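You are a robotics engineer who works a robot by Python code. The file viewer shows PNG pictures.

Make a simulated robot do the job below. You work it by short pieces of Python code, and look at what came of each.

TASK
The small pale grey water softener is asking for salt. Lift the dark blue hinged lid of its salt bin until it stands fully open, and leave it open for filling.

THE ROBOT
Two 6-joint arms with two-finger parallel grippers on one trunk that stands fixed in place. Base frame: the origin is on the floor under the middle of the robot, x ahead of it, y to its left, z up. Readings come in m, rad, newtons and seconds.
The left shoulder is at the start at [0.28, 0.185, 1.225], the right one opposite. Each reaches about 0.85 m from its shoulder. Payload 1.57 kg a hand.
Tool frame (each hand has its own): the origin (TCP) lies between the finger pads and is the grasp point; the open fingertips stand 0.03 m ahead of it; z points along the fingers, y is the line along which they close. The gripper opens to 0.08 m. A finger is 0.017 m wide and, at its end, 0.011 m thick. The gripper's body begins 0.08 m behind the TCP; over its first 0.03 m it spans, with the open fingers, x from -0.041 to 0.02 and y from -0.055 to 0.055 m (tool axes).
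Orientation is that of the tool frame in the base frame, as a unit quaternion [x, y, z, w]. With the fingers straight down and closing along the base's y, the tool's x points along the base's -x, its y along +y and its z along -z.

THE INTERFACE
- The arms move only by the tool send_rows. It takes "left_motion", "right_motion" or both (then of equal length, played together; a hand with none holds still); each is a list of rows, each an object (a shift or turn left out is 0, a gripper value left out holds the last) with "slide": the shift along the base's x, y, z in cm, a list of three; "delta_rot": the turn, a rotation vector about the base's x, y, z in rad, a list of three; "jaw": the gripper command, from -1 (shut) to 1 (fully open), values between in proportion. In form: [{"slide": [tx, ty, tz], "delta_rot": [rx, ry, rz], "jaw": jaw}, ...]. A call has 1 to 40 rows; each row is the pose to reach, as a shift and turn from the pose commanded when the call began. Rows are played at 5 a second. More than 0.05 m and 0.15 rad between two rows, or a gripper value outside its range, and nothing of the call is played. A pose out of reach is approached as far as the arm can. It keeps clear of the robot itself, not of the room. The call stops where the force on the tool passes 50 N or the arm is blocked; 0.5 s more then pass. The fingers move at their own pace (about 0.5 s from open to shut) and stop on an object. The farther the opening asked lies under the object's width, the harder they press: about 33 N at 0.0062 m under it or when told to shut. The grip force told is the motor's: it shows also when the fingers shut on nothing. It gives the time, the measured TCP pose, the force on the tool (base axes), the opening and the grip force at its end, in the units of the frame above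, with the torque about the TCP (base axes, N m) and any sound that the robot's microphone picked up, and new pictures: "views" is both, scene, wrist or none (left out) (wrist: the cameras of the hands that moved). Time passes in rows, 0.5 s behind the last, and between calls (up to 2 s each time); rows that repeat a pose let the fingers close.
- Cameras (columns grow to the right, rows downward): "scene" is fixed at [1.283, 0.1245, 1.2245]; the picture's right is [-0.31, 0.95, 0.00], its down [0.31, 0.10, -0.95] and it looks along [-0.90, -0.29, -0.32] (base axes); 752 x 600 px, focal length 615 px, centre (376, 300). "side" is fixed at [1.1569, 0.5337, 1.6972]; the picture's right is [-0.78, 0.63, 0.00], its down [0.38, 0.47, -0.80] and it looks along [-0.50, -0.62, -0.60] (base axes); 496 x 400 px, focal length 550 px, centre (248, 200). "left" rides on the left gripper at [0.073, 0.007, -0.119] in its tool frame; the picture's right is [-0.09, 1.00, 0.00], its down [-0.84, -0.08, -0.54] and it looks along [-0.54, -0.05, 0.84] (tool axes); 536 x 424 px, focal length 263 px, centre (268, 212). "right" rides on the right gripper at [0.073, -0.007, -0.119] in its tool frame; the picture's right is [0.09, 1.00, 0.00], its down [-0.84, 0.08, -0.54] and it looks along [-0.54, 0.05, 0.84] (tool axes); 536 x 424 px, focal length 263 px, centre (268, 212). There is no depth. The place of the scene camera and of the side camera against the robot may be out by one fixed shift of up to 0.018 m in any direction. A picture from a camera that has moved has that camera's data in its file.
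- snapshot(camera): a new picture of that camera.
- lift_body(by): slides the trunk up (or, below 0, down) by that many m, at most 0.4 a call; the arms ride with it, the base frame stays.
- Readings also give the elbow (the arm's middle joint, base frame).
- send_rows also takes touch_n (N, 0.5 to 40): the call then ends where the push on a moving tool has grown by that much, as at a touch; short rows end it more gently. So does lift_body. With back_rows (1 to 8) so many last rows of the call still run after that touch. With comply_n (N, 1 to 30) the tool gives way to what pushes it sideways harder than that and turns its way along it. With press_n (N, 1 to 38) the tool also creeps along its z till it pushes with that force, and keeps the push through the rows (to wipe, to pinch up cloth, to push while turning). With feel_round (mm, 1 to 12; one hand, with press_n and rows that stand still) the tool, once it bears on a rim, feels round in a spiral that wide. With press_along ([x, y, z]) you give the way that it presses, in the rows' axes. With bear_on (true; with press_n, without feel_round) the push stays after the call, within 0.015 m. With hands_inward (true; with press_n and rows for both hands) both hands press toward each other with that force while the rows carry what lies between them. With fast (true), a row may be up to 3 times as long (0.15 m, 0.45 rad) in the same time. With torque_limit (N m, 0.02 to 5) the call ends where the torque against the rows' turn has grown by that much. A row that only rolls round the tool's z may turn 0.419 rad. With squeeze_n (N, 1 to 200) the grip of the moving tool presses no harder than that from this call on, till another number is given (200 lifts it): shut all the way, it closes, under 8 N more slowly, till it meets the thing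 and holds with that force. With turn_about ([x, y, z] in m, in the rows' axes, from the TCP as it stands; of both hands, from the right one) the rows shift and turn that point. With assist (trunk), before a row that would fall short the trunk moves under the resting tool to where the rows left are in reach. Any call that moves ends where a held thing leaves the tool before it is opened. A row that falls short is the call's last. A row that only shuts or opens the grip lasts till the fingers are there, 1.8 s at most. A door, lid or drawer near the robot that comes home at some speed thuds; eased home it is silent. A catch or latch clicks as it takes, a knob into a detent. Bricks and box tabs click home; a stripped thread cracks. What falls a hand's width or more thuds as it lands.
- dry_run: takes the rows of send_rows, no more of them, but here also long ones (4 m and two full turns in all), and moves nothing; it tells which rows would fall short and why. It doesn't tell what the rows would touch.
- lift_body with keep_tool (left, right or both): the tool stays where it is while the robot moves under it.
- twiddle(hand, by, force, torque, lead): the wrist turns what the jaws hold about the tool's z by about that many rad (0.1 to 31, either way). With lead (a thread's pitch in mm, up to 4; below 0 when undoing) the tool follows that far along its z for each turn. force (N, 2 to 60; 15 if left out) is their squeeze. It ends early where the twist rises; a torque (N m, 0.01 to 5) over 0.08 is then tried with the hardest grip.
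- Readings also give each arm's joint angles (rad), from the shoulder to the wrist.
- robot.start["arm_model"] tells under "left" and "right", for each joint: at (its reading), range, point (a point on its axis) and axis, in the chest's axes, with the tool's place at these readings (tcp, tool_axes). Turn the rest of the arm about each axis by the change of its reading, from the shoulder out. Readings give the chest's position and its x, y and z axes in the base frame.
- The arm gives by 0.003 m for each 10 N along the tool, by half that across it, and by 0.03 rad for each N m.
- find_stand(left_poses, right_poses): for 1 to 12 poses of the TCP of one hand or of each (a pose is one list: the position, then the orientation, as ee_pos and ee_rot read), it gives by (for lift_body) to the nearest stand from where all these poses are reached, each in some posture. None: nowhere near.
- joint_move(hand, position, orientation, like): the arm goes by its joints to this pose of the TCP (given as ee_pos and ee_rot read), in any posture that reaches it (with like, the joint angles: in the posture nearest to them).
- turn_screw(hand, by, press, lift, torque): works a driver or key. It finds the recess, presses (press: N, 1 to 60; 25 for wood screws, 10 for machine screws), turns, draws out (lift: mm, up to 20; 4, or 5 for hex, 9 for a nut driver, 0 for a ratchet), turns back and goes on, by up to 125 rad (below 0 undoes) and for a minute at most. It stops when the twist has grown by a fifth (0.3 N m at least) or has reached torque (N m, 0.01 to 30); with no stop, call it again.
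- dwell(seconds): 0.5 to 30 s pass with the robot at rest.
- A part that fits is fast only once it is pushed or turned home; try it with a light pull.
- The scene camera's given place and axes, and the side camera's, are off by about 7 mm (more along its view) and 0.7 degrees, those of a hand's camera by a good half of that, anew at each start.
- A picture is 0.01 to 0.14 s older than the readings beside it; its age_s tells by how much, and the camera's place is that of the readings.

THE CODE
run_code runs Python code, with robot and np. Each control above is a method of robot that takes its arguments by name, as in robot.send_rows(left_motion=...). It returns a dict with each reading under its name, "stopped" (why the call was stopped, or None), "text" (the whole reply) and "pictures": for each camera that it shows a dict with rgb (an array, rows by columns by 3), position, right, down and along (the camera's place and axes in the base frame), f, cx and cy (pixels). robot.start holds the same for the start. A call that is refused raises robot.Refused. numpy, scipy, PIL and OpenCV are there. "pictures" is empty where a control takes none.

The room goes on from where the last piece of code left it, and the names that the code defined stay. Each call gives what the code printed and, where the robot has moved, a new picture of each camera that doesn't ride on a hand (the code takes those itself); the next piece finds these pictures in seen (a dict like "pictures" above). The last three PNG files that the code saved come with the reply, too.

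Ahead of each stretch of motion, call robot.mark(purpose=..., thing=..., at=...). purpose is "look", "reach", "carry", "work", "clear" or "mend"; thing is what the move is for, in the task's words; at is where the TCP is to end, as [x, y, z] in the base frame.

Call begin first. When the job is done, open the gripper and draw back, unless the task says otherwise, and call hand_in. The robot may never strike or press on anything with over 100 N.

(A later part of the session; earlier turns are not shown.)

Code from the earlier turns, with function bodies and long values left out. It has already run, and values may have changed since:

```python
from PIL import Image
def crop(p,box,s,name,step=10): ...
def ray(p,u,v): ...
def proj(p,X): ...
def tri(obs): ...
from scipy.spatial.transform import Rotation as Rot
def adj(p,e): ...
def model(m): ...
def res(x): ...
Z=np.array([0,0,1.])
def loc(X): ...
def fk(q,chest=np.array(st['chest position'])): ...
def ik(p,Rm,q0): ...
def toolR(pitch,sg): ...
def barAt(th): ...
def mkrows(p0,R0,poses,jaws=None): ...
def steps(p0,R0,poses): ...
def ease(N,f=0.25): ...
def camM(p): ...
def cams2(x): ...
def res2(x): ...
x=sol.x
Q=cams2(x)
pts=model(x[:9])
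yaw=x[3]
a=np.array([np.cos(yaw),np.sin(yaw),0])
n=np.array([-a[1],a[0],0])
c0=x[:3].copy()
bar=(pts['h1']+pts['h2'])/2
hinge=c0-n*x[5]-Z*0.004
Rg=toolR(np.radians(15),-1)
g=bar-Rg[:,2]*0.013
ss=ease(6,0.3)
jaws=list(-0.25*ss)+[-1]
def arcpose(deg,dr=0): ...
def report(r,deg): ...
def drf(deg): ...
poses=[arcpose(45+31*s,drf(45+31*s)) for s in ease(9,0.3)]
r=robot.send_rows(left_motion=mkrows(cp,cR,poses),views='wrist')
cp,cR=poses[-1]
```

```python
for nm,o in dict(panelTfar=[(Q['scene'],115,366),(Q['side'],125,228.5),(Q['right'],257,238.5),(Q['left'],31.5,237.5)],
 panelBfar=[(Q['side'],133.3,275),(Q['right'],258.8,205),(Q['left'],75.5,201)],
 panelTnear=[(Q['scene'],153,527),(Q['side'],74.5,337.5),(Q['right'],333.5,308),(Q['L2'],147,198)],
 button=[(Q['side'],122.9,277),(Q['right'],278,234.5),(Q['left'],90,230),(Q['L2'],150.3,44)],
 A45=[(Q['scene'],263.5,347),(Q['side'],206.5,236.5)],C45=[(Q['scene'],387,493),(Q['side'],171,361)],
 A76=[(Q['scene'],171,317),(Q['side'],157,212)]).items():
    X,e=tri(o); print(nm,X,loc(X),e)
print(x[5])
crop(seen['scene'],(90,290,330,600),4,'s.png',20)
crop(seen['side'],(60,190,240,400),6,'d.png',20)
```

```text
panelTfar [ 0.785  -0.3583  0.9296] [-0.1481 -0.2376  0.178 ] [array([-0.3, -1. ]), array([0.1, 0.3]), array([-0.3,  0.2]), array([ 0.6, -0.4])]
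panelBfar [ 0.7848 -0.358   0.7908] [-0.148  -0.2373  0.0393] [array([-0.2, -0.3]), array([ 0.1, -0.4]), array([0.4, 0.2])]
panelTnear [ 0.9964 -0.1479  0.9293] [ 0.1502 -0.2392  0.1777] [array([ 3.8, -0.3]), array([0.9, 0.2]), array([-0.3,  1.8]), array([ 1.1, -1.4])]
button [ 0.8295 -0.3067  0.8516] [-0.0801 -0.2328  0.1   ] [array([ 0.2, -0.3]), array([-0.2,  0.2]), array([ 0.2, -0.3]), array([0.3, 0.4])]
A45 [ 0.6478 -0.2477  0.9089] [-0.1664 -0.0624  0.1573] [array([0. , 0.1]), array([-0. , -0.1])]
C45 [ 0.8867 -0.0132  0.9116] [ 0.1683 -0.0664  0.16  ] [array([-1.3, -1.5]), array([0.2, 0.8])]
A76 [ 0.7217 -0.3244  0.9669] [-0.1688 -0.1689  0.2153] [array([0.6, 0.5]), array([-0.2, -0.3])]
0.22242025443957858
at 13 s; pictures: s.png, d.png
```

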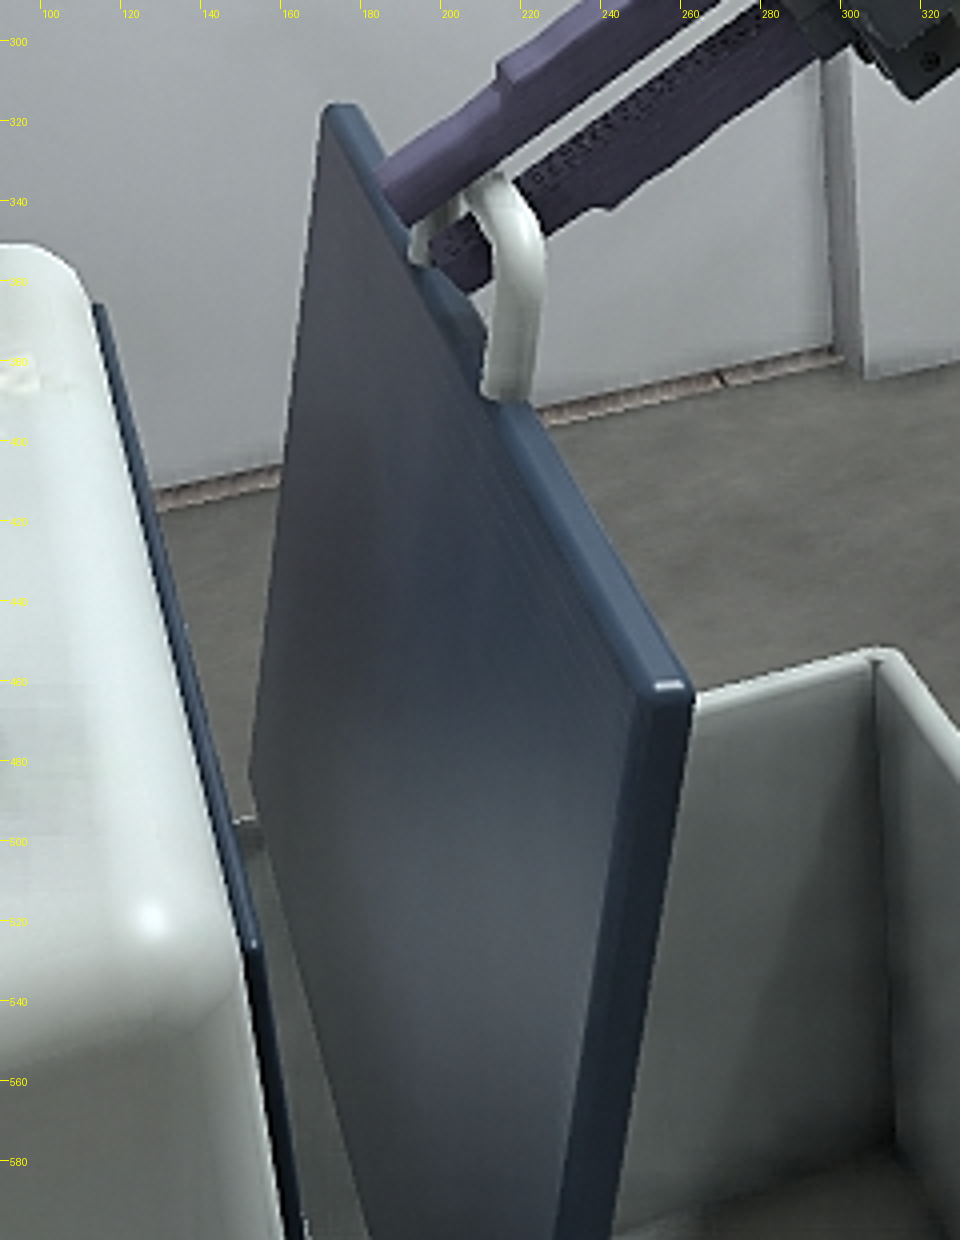

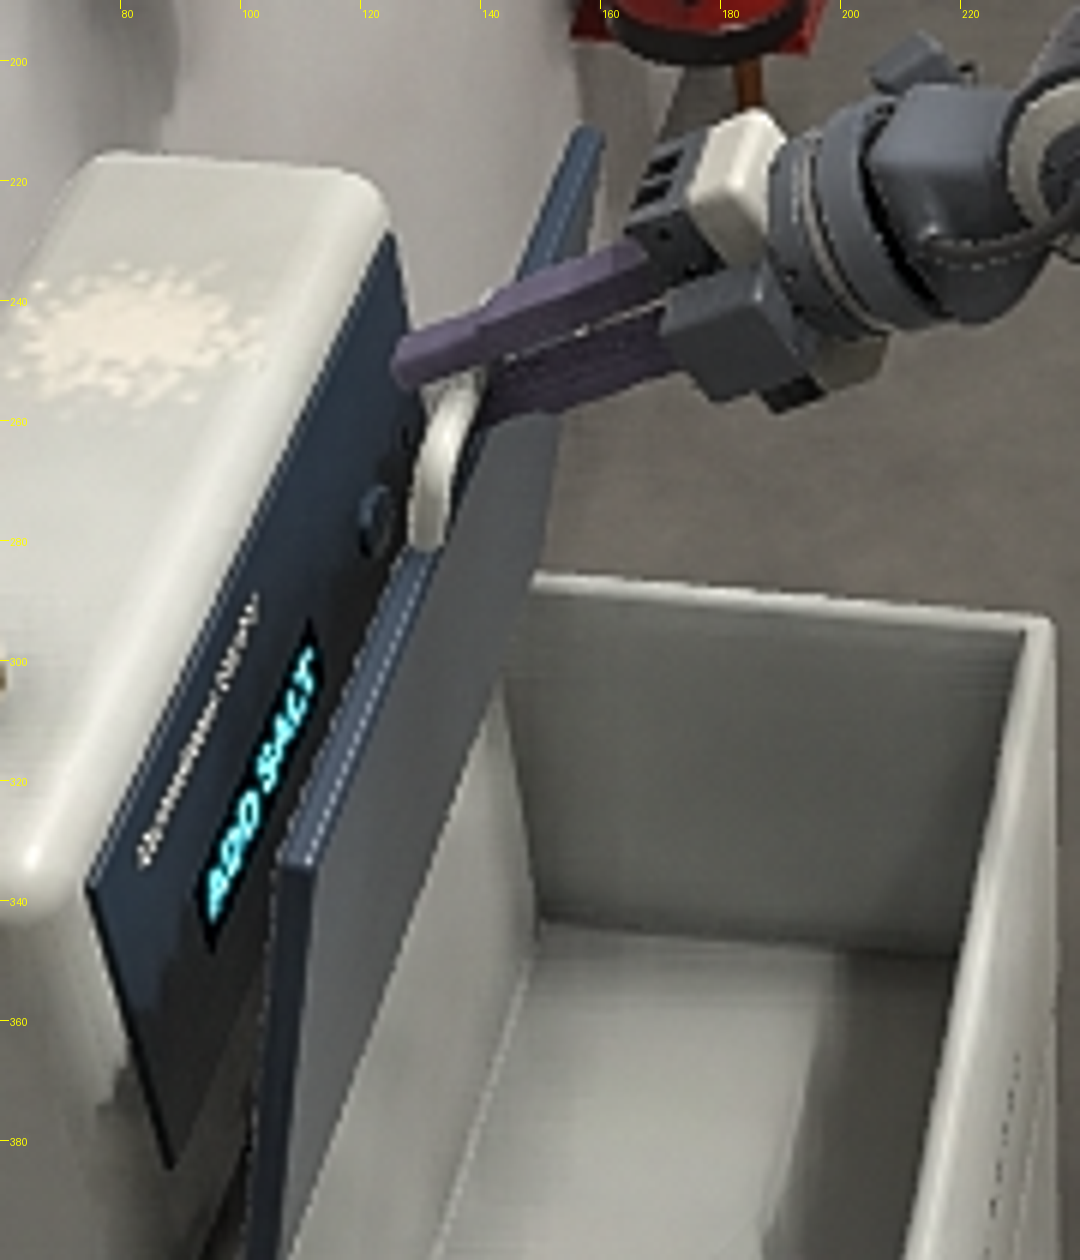

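```python
degs=np.arange(77,96.1,1.0)
poses=[arcpose(d,max(0.0045,0.006-0.0004*(d-76))) for d in degs]
rows=mkrows(cp,cR,poses)
t=robot.dry_run(left_motion=rows)['text']; print(t)
if t.startswith('every row'):
    r=robot.send_rows(left_motion=rows,touch_n=5,views='wrist'); print(r['text'])
    pm=np.array(r['left_ee_pos']); Rm=Rot.from_quat(r['left_ee_rot']).as_matrix()
    b=pm+Rm[:,2]*0.013-hinge; deg=np.degrees(np.arctan2(b[2],b@n)); print('deg',deg,np.hypot(b[2],b@n)-np.linalg.norm(bar-hinge))
    cp,cR=(pm,Rm) if r['stopped'] else poses[-1]; report(r,deg)
    Image.fromarray(r['pictures']['left']['rgb']).resize((1072,848),Image.BICUBIC).save('l.png')
```

```text
every row is in reach
time_s: 16.0
left_ee_pos: [0.8567, -0.2209, 1.0164]
left_ee_rot: [-0.33, 0.805, -0.455, 0.19]
left_wrist_force: [-0.6, -1.2, -2.4]
left_torque: [0.14, -0.13, -0.06]
left_gripper_width: 0.0109
left_gripper_force: 12.8
left_joint angles: [-0.548, 1.101, 0.0, 1.384, -0.532, -0.412, 1.936]
left_elbow: [0.542, 0.0229, 1.3421]
right_ee_pos: [0.5177, -0.3574, 1.2451]
right_ee_rot: [0.0, 1.0, 0.0, 0.0]
right_wrist_force: [-0.6, -0.4, -0.7]
right_torque: [0.02, -0.04, 0.0]
right_gripper_width: 0.08
right_gripper_force: 0.1
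right_joint angles: [0.628, -0.07, 0.0, 2.054, 0.0, 1.157, -0.628]
right_elbow: [0.2932, -0.1926, 1.5535]
left joints allow a turn about the tool's z of: [4.887, -1.047]
trunk travel left (down, up): [-0.82, 0.17]
chest position: [0.2812, 0.0004, 1.2242]
chest axes: [[1.0, -0.0001, -0.0002], [0.0001, 1.0, 0.0002], [0.0002, -0.0002, 1.0]]
stopped in row 12 (left hand): the force on the tool changed by as much as was asked; the commanded pose now lies on the row's line, as far along as the tool got
deg 85.71024423394842 0.006420975045716704
F rad,tan,axial -2.4247433012655835 0.239977751237926 -1.2739821827162532  err 0.0 0.0 0.0
at 16 s; pictures: scene, side, l.png
```

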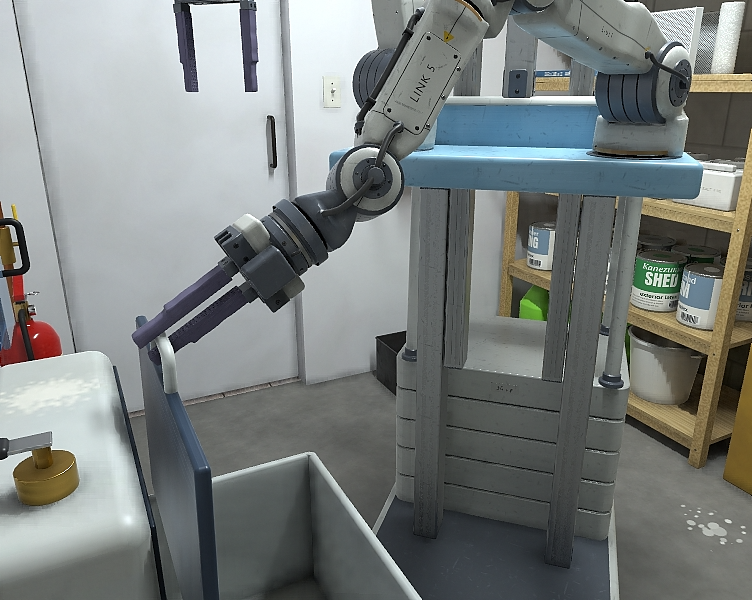

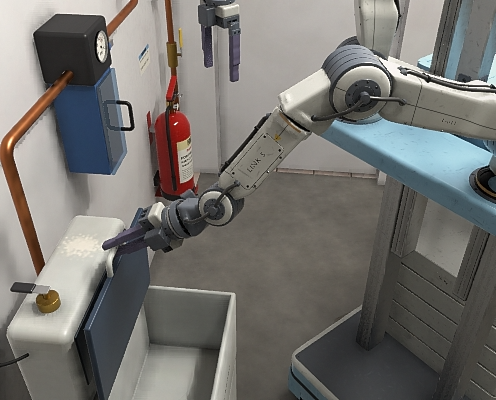

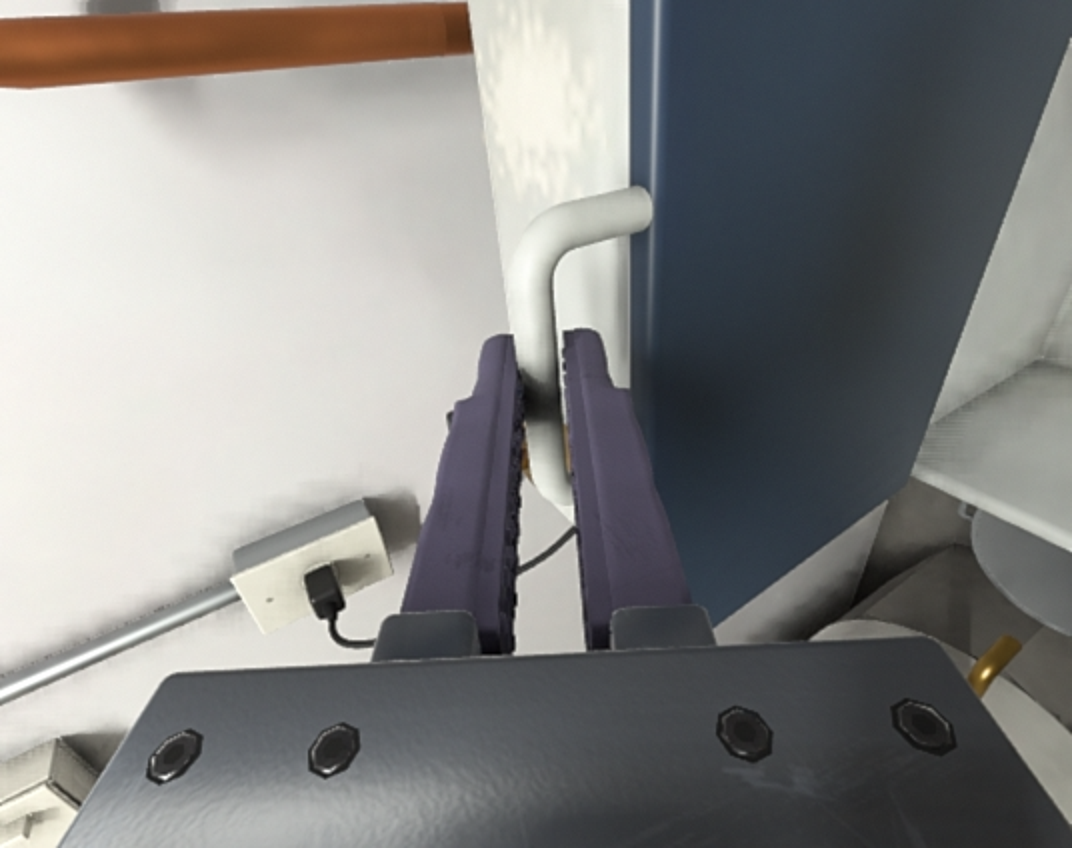

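```python
S86=seen['scene']
cp,cR=arcpose(deg,0.0045)
degs=np.arange(deg+0.7,96.1,0.7)
poses=[arcpose(d,0.0045) for d in degs]
r=robot.send_rows(left_motion=mkrows(cp,cR,poses),touch_n=7,views='wrist'); print(r['text'])
pm=np.array(r['left_ee_pos']); Rm=Rot.from_quat(r['left_ee_rot']).as_matrix()
b=pm+Rm[:,2]*0.013-hinge; deg=np.degrees(np.arctan2(b[2],b@n)); print('deg',deg,np.hypot(b[2],b@n)-np.linalg.norm(bar-hinge))
cp,cR=arcpose(deg,0.0045) if r['stopped'] else poses[-1]; report(r,deg)
Image.fromarray(r['pictures']['left']['rgb']).resize((1072,848),Image.BICUBIC).save('l.png')
```

```text
time_s: 17.0
left_ee_pos: [0.8567, -0.2209, 1.0165]
left_ee_rot: [-0.331, 0.807, -0.451, 0.189]
left_wrist_force: [-0.5, -2.9, -2.3]
left_torque: [0.07, -0.09, -0.04]
left_gripper_width: 0.0109
left_gripper_force: 12.5
left_joint angles: [-0.55, 1.098, 0.0, 1.382, -0.536, -0.4, 1.939]
left_elbow: [0.5444, 0.0243, 1.3406]
right_ee_pos: [0.5177, -0.3573, 1.2451]
right_ee_rot: [0.0, 1.0, 0.0, 0.0]
right_wrist_force: [0.3, -0.3, 0.0]
right_torque: [-0.01, -0.04, 0.02]
right_gripper_width: 0.08
right_gripper_force: 0.1
right_joint angles: [0.628, -0.07, 0.0, 2.054, 0.0, 1.157, -0.628]
right_elbow: [0.2932, -0.1926, 1.5535]
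left joints allow a turn about the tool's z of: [4.887, -1.047]
trunk travel left (down, up): [-0.82, 0.17]
chest position: [0.2812, 0.0003, 1.2241]
chest axes: [[1.0, -0.0001, -0.0002], [0.0001, 1.0, 0.0002], [0.0002, -0.0002, 1.0]]
stopped in row 3 (left hand): the force on the tool changed by as much as was asked; the commanded pose now lies on the row's line, as far along as the tool got
deg 85.69660746361049 0.006422327166690167
F rad,tan,axial -2.420350265313072 1.5129254444666227 -2.40893362147744  err 0.0019704405782604226 0.00012320743439010553 -0.00012506399115724142
at 17 s; pictures: scene, side, l.png
```

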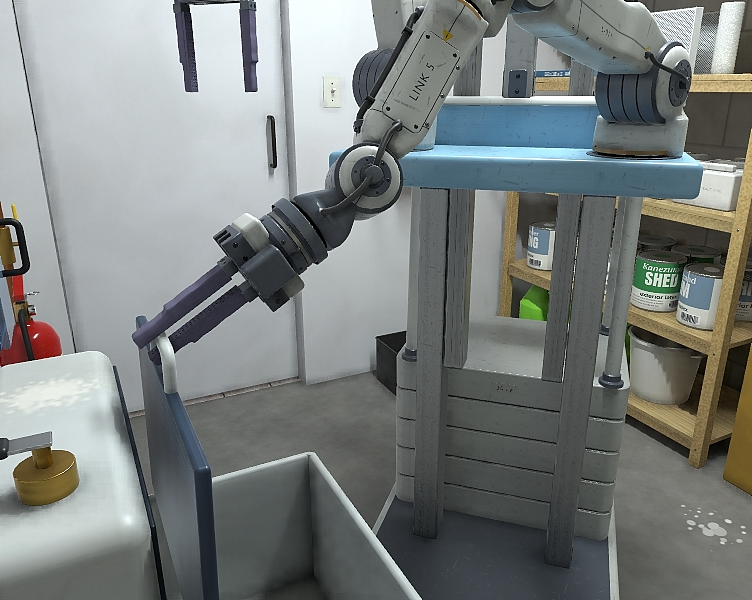

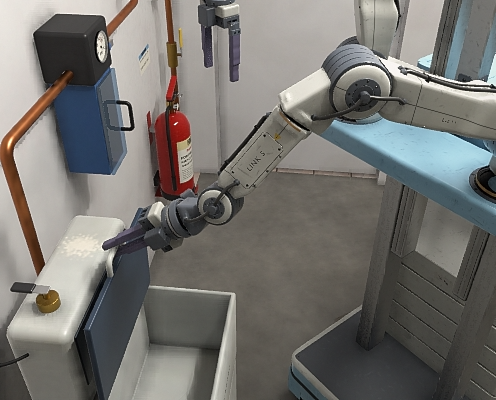

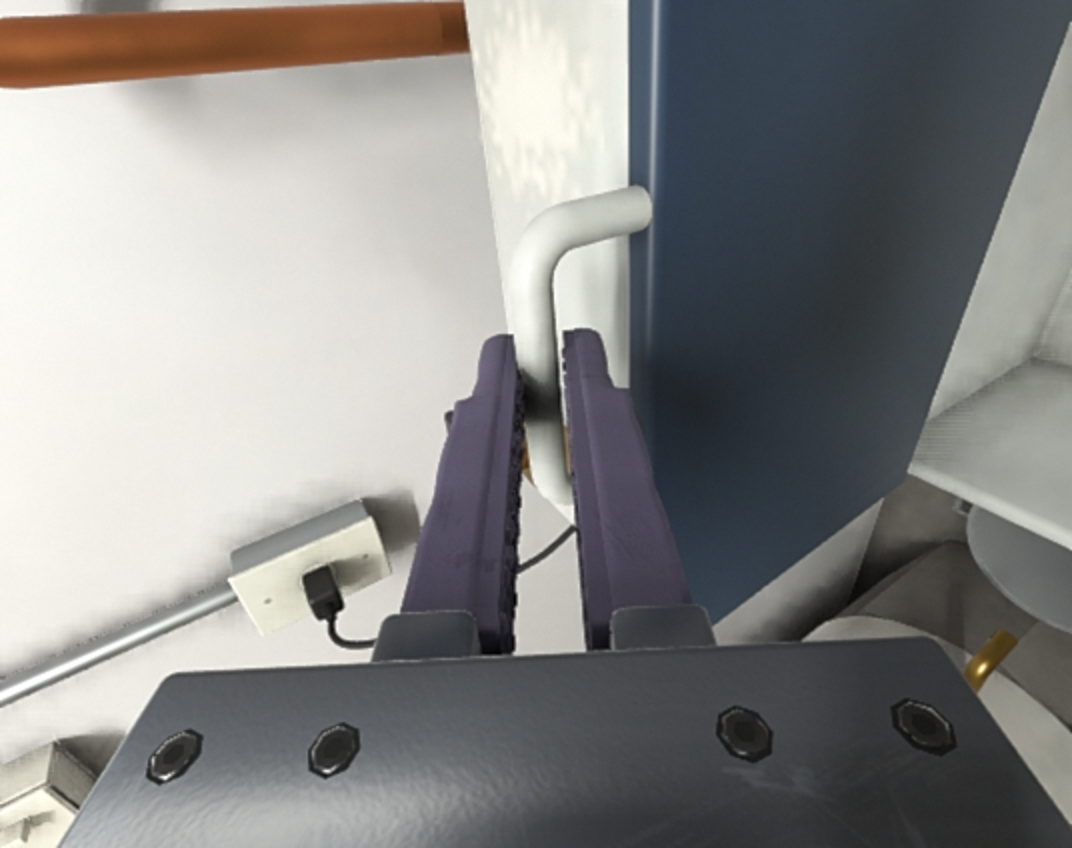

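```python
Sheld=seen['scene']
back=cp-cR[:,2]*0.13
robot.mark(purpose='clear',thing='handle of the dark blue salt bin lid',at=[float(v) for v in back])
r=robot.send_rows(left_motion=[{'jaw':-0.4}],views='wrist'); print(r['text'])
Image.fromarray(r['pictures']['left']['rgb']).resize((1072,848),Image.BICUBIC).save('l.png')
ss=ease(8,0.3)
posesB=[(cp+(back-cp)*s,cR) for s in ss]
jawsB=[-0.4+1.4*np.clip((s*0.13-0.04)/0.07,0,1) for s in ss]
rowsB=mkrows(cp,cR,posesB,jawsB)
print(ss*0.13,jawsB,robot.dry_run(left_motion=rowsB)['text'])
q=np.array(r['left_joint angles'])
for p_,R_ in posesB: q,e=ik(p_,R_,q); print(q)
```

```text
time_s: 17.6
left_ee_pos: [0.8576, -0.2201, 1.0158]
left_ee_rot: [-0.335, 0.806, -0.45, 0.188]
left_wrist_force: [0.2, -1.2, 0.0]
left_mean force: [-0.34, -0.67, -0.99]
left_torque: [-0.03, 0.0, -0.04]
left_gripper_width: 0.0237
left_gripper_force: 0.1
left_joint angles: [-0.55, 1.101, 0.0, 1.374, -0.536, -0.391, 1.951]
left_elbow: [0.5451, 0.0271, 1.3438]
right_ee_pos: [0.5178, -0.3569, 1.2451]
right_ee_rot: [0.0, 1.0, 0.0, 0.0]
right_wrist_force: [0.6, 0.8, 0.6]
right_mean force: [-0.31, 0.36, 0.04]
right_torque: [0.0, -0.03, -0.02]
right_gripper_width: 0.08
right_gripper_force: 0.1
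right_joint angles: [0.628, -0.07, 0.0, 2.054, 0.0, 1.157, -0.628]
right_elbow: [0.2932, -0.1926, 1.5535]
left joints allow a turn about the tool's z of: [4.887, -1.047]
trunk travel left (down, up): [-0.82, 0.17]
chest position: [0.2811, 0.0006, 1.2242]
chest axes: [[1.0, 0.0001, -0.0001], [-0.0001, 1.0, 0.0001], [0.0001, -0.0001, 1.0]]
[0.0048 0.0191 0.0421 0.065  0.0879 0.1109 0.1252 0.13  ] [np.float64(-0.4), np.float64(-0.4), np.float64(-0.3588235294117647), np.float64(0.09999999999999998), np.float64(0.5588235294117646), np.float64(0.9999999999999999), np.float64(0.9999999999999999), np.float64(0.9999999999999999)] every row is in reach
[-0.5506  1.0909 -0.      1.4031 -0.5103 -0.4146  1.9225]
[-0.5449  1.047   0.      1.4767 -0.49   -0.4422  1.8952]
[-0.5353  0.9796 -0.      1.5864 -0.4684 -0.4823  1.8622]
[-0.5249  0.9147 -0.      1.6881 -0.4562 -0.5177  1.8382]
[-0.5136  0.8514 -0.      1.7833 -0.4509 -0.5488  1.8207]
[-0.5013  0.789   0.      1.8729 -0.4512 -0.5758  1.8083]
[-0.4931  0.7503  0.      1.9263 -0.4539 -0.5907  1.8027]
[-0.4902  0.7374  0.      1.9438 -0.4552 -0.5953  1.8012]
at 18 s; pictures: scene, side, l.png
```

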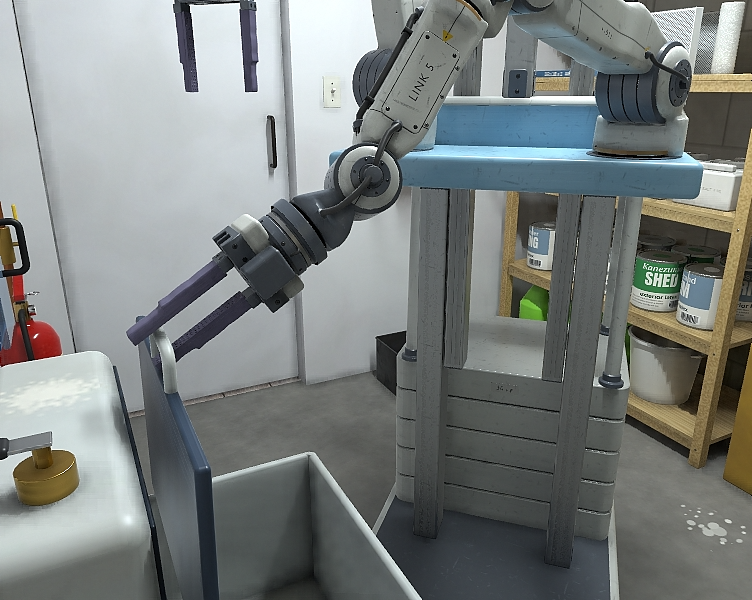

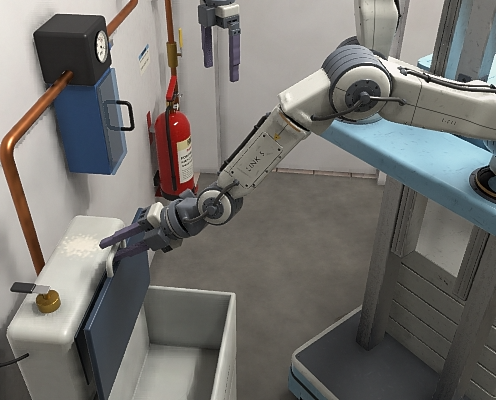

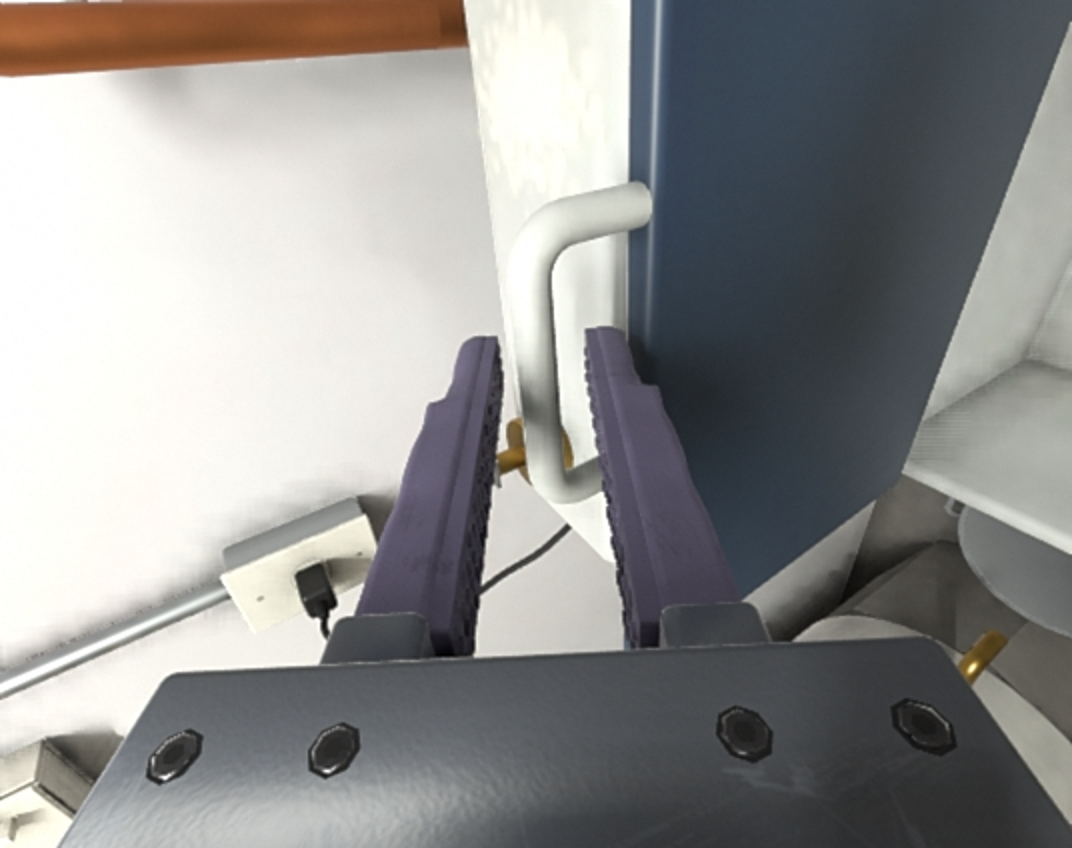

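```python
back=cp-cR[:,2]*0.20
ss=ease(10,0.35)
posesB=[(cp+(back-cp)*s,cR) for s in ss]
jawsB=[min(1.0,-0.4+1.4*np.clip((s*0.2-0.06)/0.09,0,1)) for s in ss]
rowsB=mkrows(cp,cR,posesB,jawsB)
t=robot.dry_run(left_motion=rowsB)['text']; print(t)
if t.startswith('every row'):
    robot.mark(purpose='clear',thing='dark blue salt bin lid',at=[float(v) for v in back])
    r=robot.send_rows(left_motion=rowsB,views='both'); print(r['text'])
    Image.fromarray(r['pictures']['left']['rgb']).resize((1072,848),Image.BICUBIC).save('l.png')
    Sn=robot.snapshot(camera='scene')['pictures']['scene']
    im=Image.new('RGB',(1280,1200)); im.paste(crop(Sheld,(90,300,250,600),4,None,20),(0,0)); im.paste(crop(Sn,(90,300,250,600),4,None,20),(640,0)); im.save('cmp.png')
```

```text
every row is in reach
time_s: 19.9
left_ee_pos: [0.7353, -0.1, 1.1196]
left_ee_rot: [-0.337, 0.805, -0.451, 0.188]
left_wrist_force: [-0.8, -0.3, 0.1]
left_torque: [0.01, 0.0, 0.03]
left_gripper_width: 0.0798
left_gripper_force: 0.0
left_joint angles: [-0.438, 0.543, 0.0, 2.175, -0.501, -0.632, 1.805]
left_elbow: [0.4614, 0.1005, 1.485]
right_ee_pos: [0.5177, -0.357, 1.2451]
right_ee_rot: [0.0, 1.0, 0.0, 0.0]
right_wrist_force: [0.0, -0.3, -0.1]
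right_torque: [-0.02, 0.0, 0.01]
right_gripper_width: 0.08
right_gripper_force: 0.0
right_joint angles: [0.628, -0.07, 0.0, 2.054, 0.0, 1.157, -0.628]
right_elbow: [0.2932, -0.1926, 1.5535]
left joints allow a turn about the tool's z of: [4.712, -1.222]
trunk travel left (down, up): [-0.82, 0.17]
chest position: [0.2811, 0.0006, 1.2242]
chest axes: [[1.0, 0.0, -0.0001], [0.0, 1.0, 0.0], [0.0001, 0.0, 1.0]]
at 20 s; pictures: scene, side, l.png, cmp.png
```

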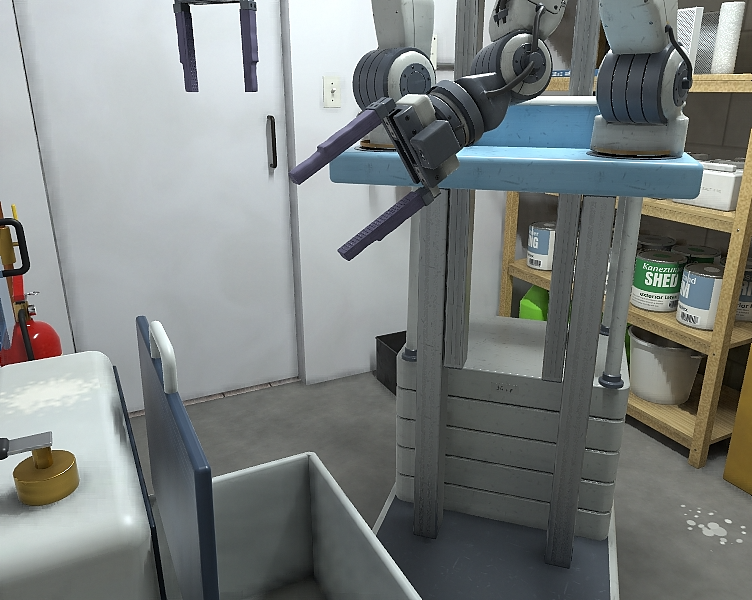

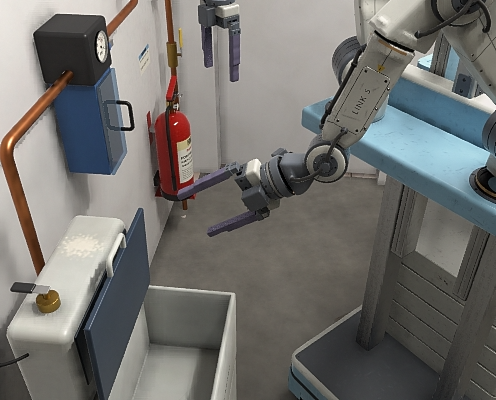

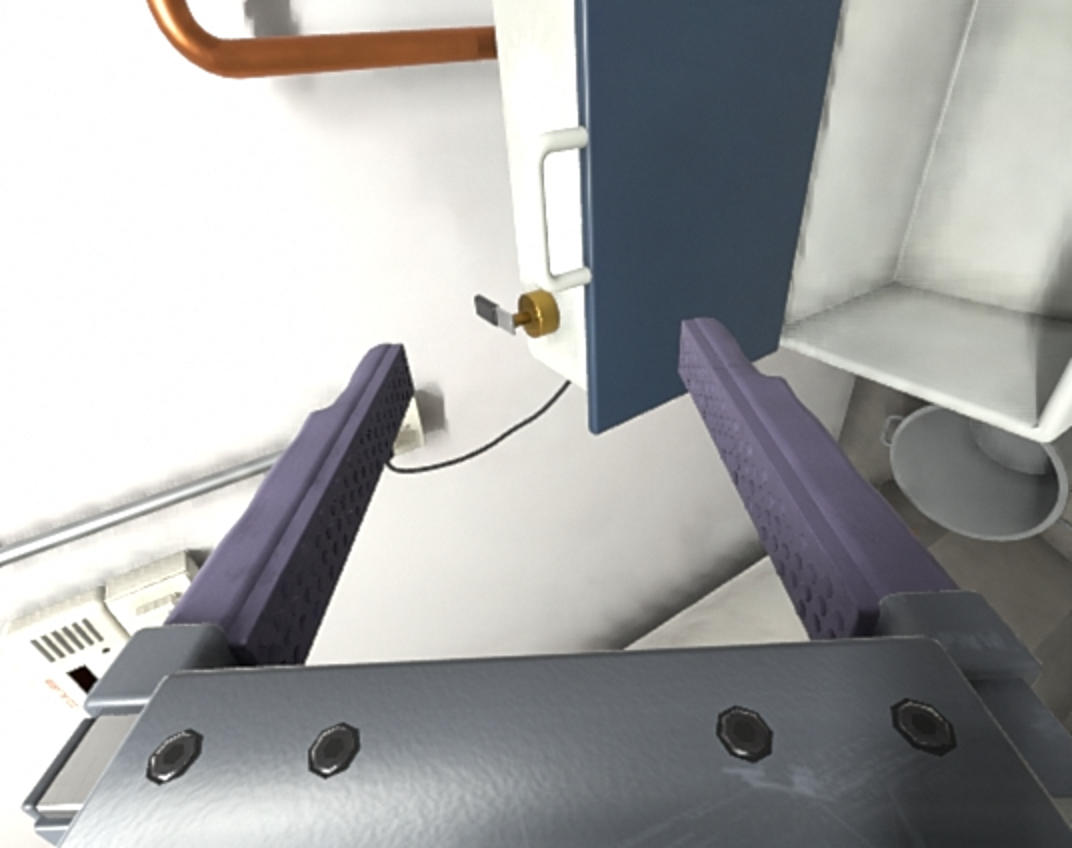

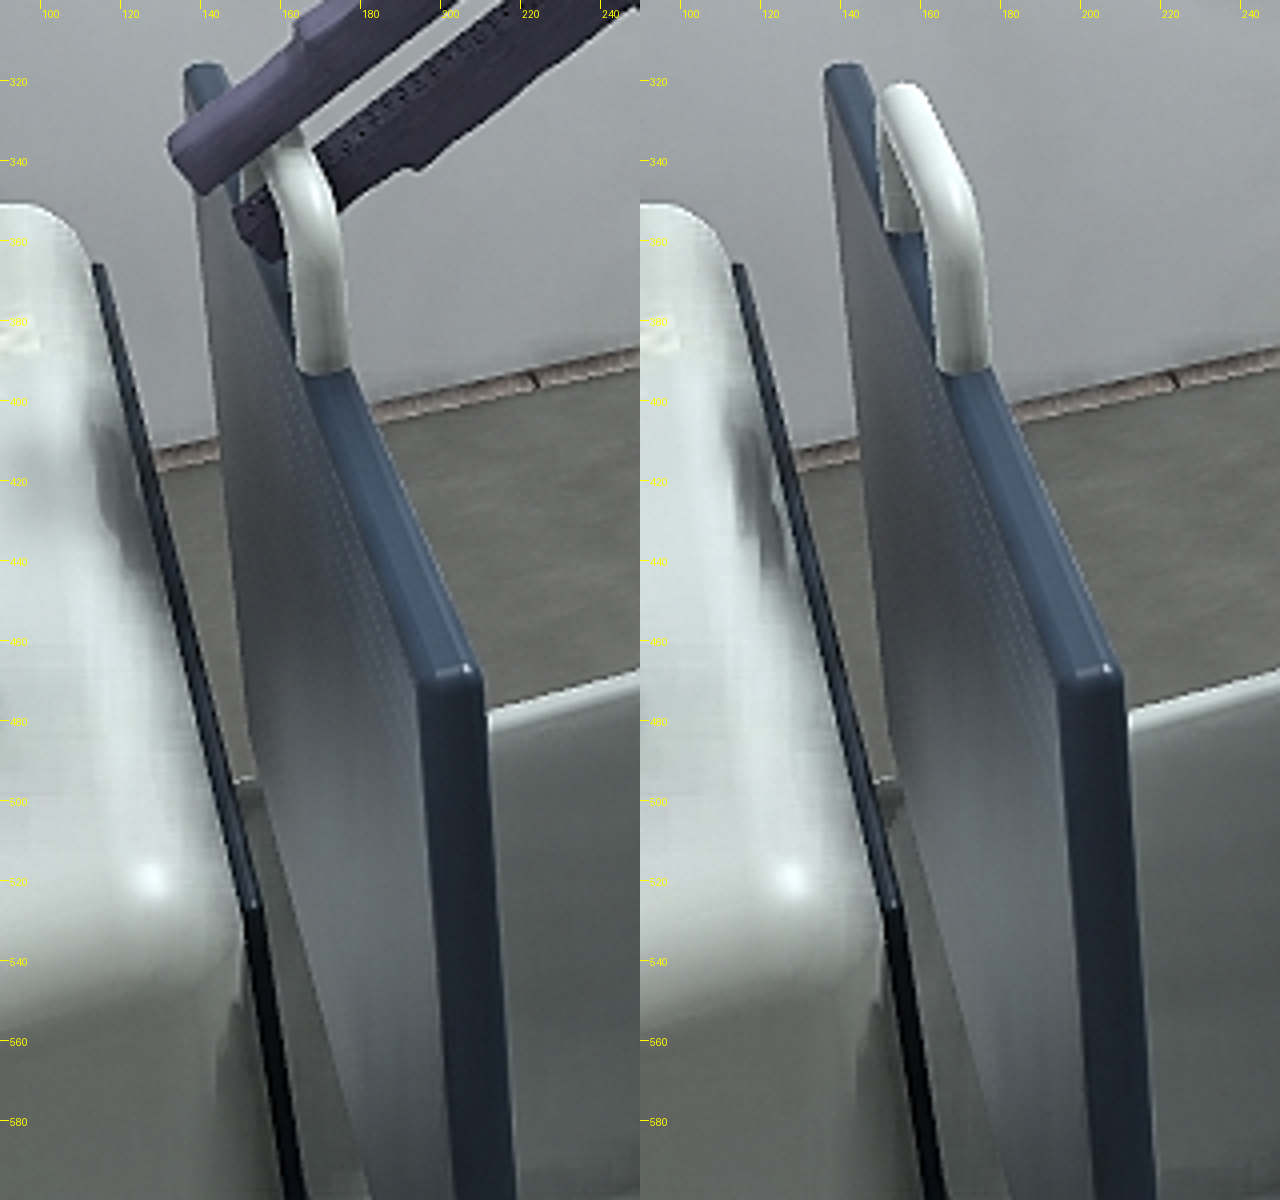

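Request:
hand_in()

```text
Handed in.
```

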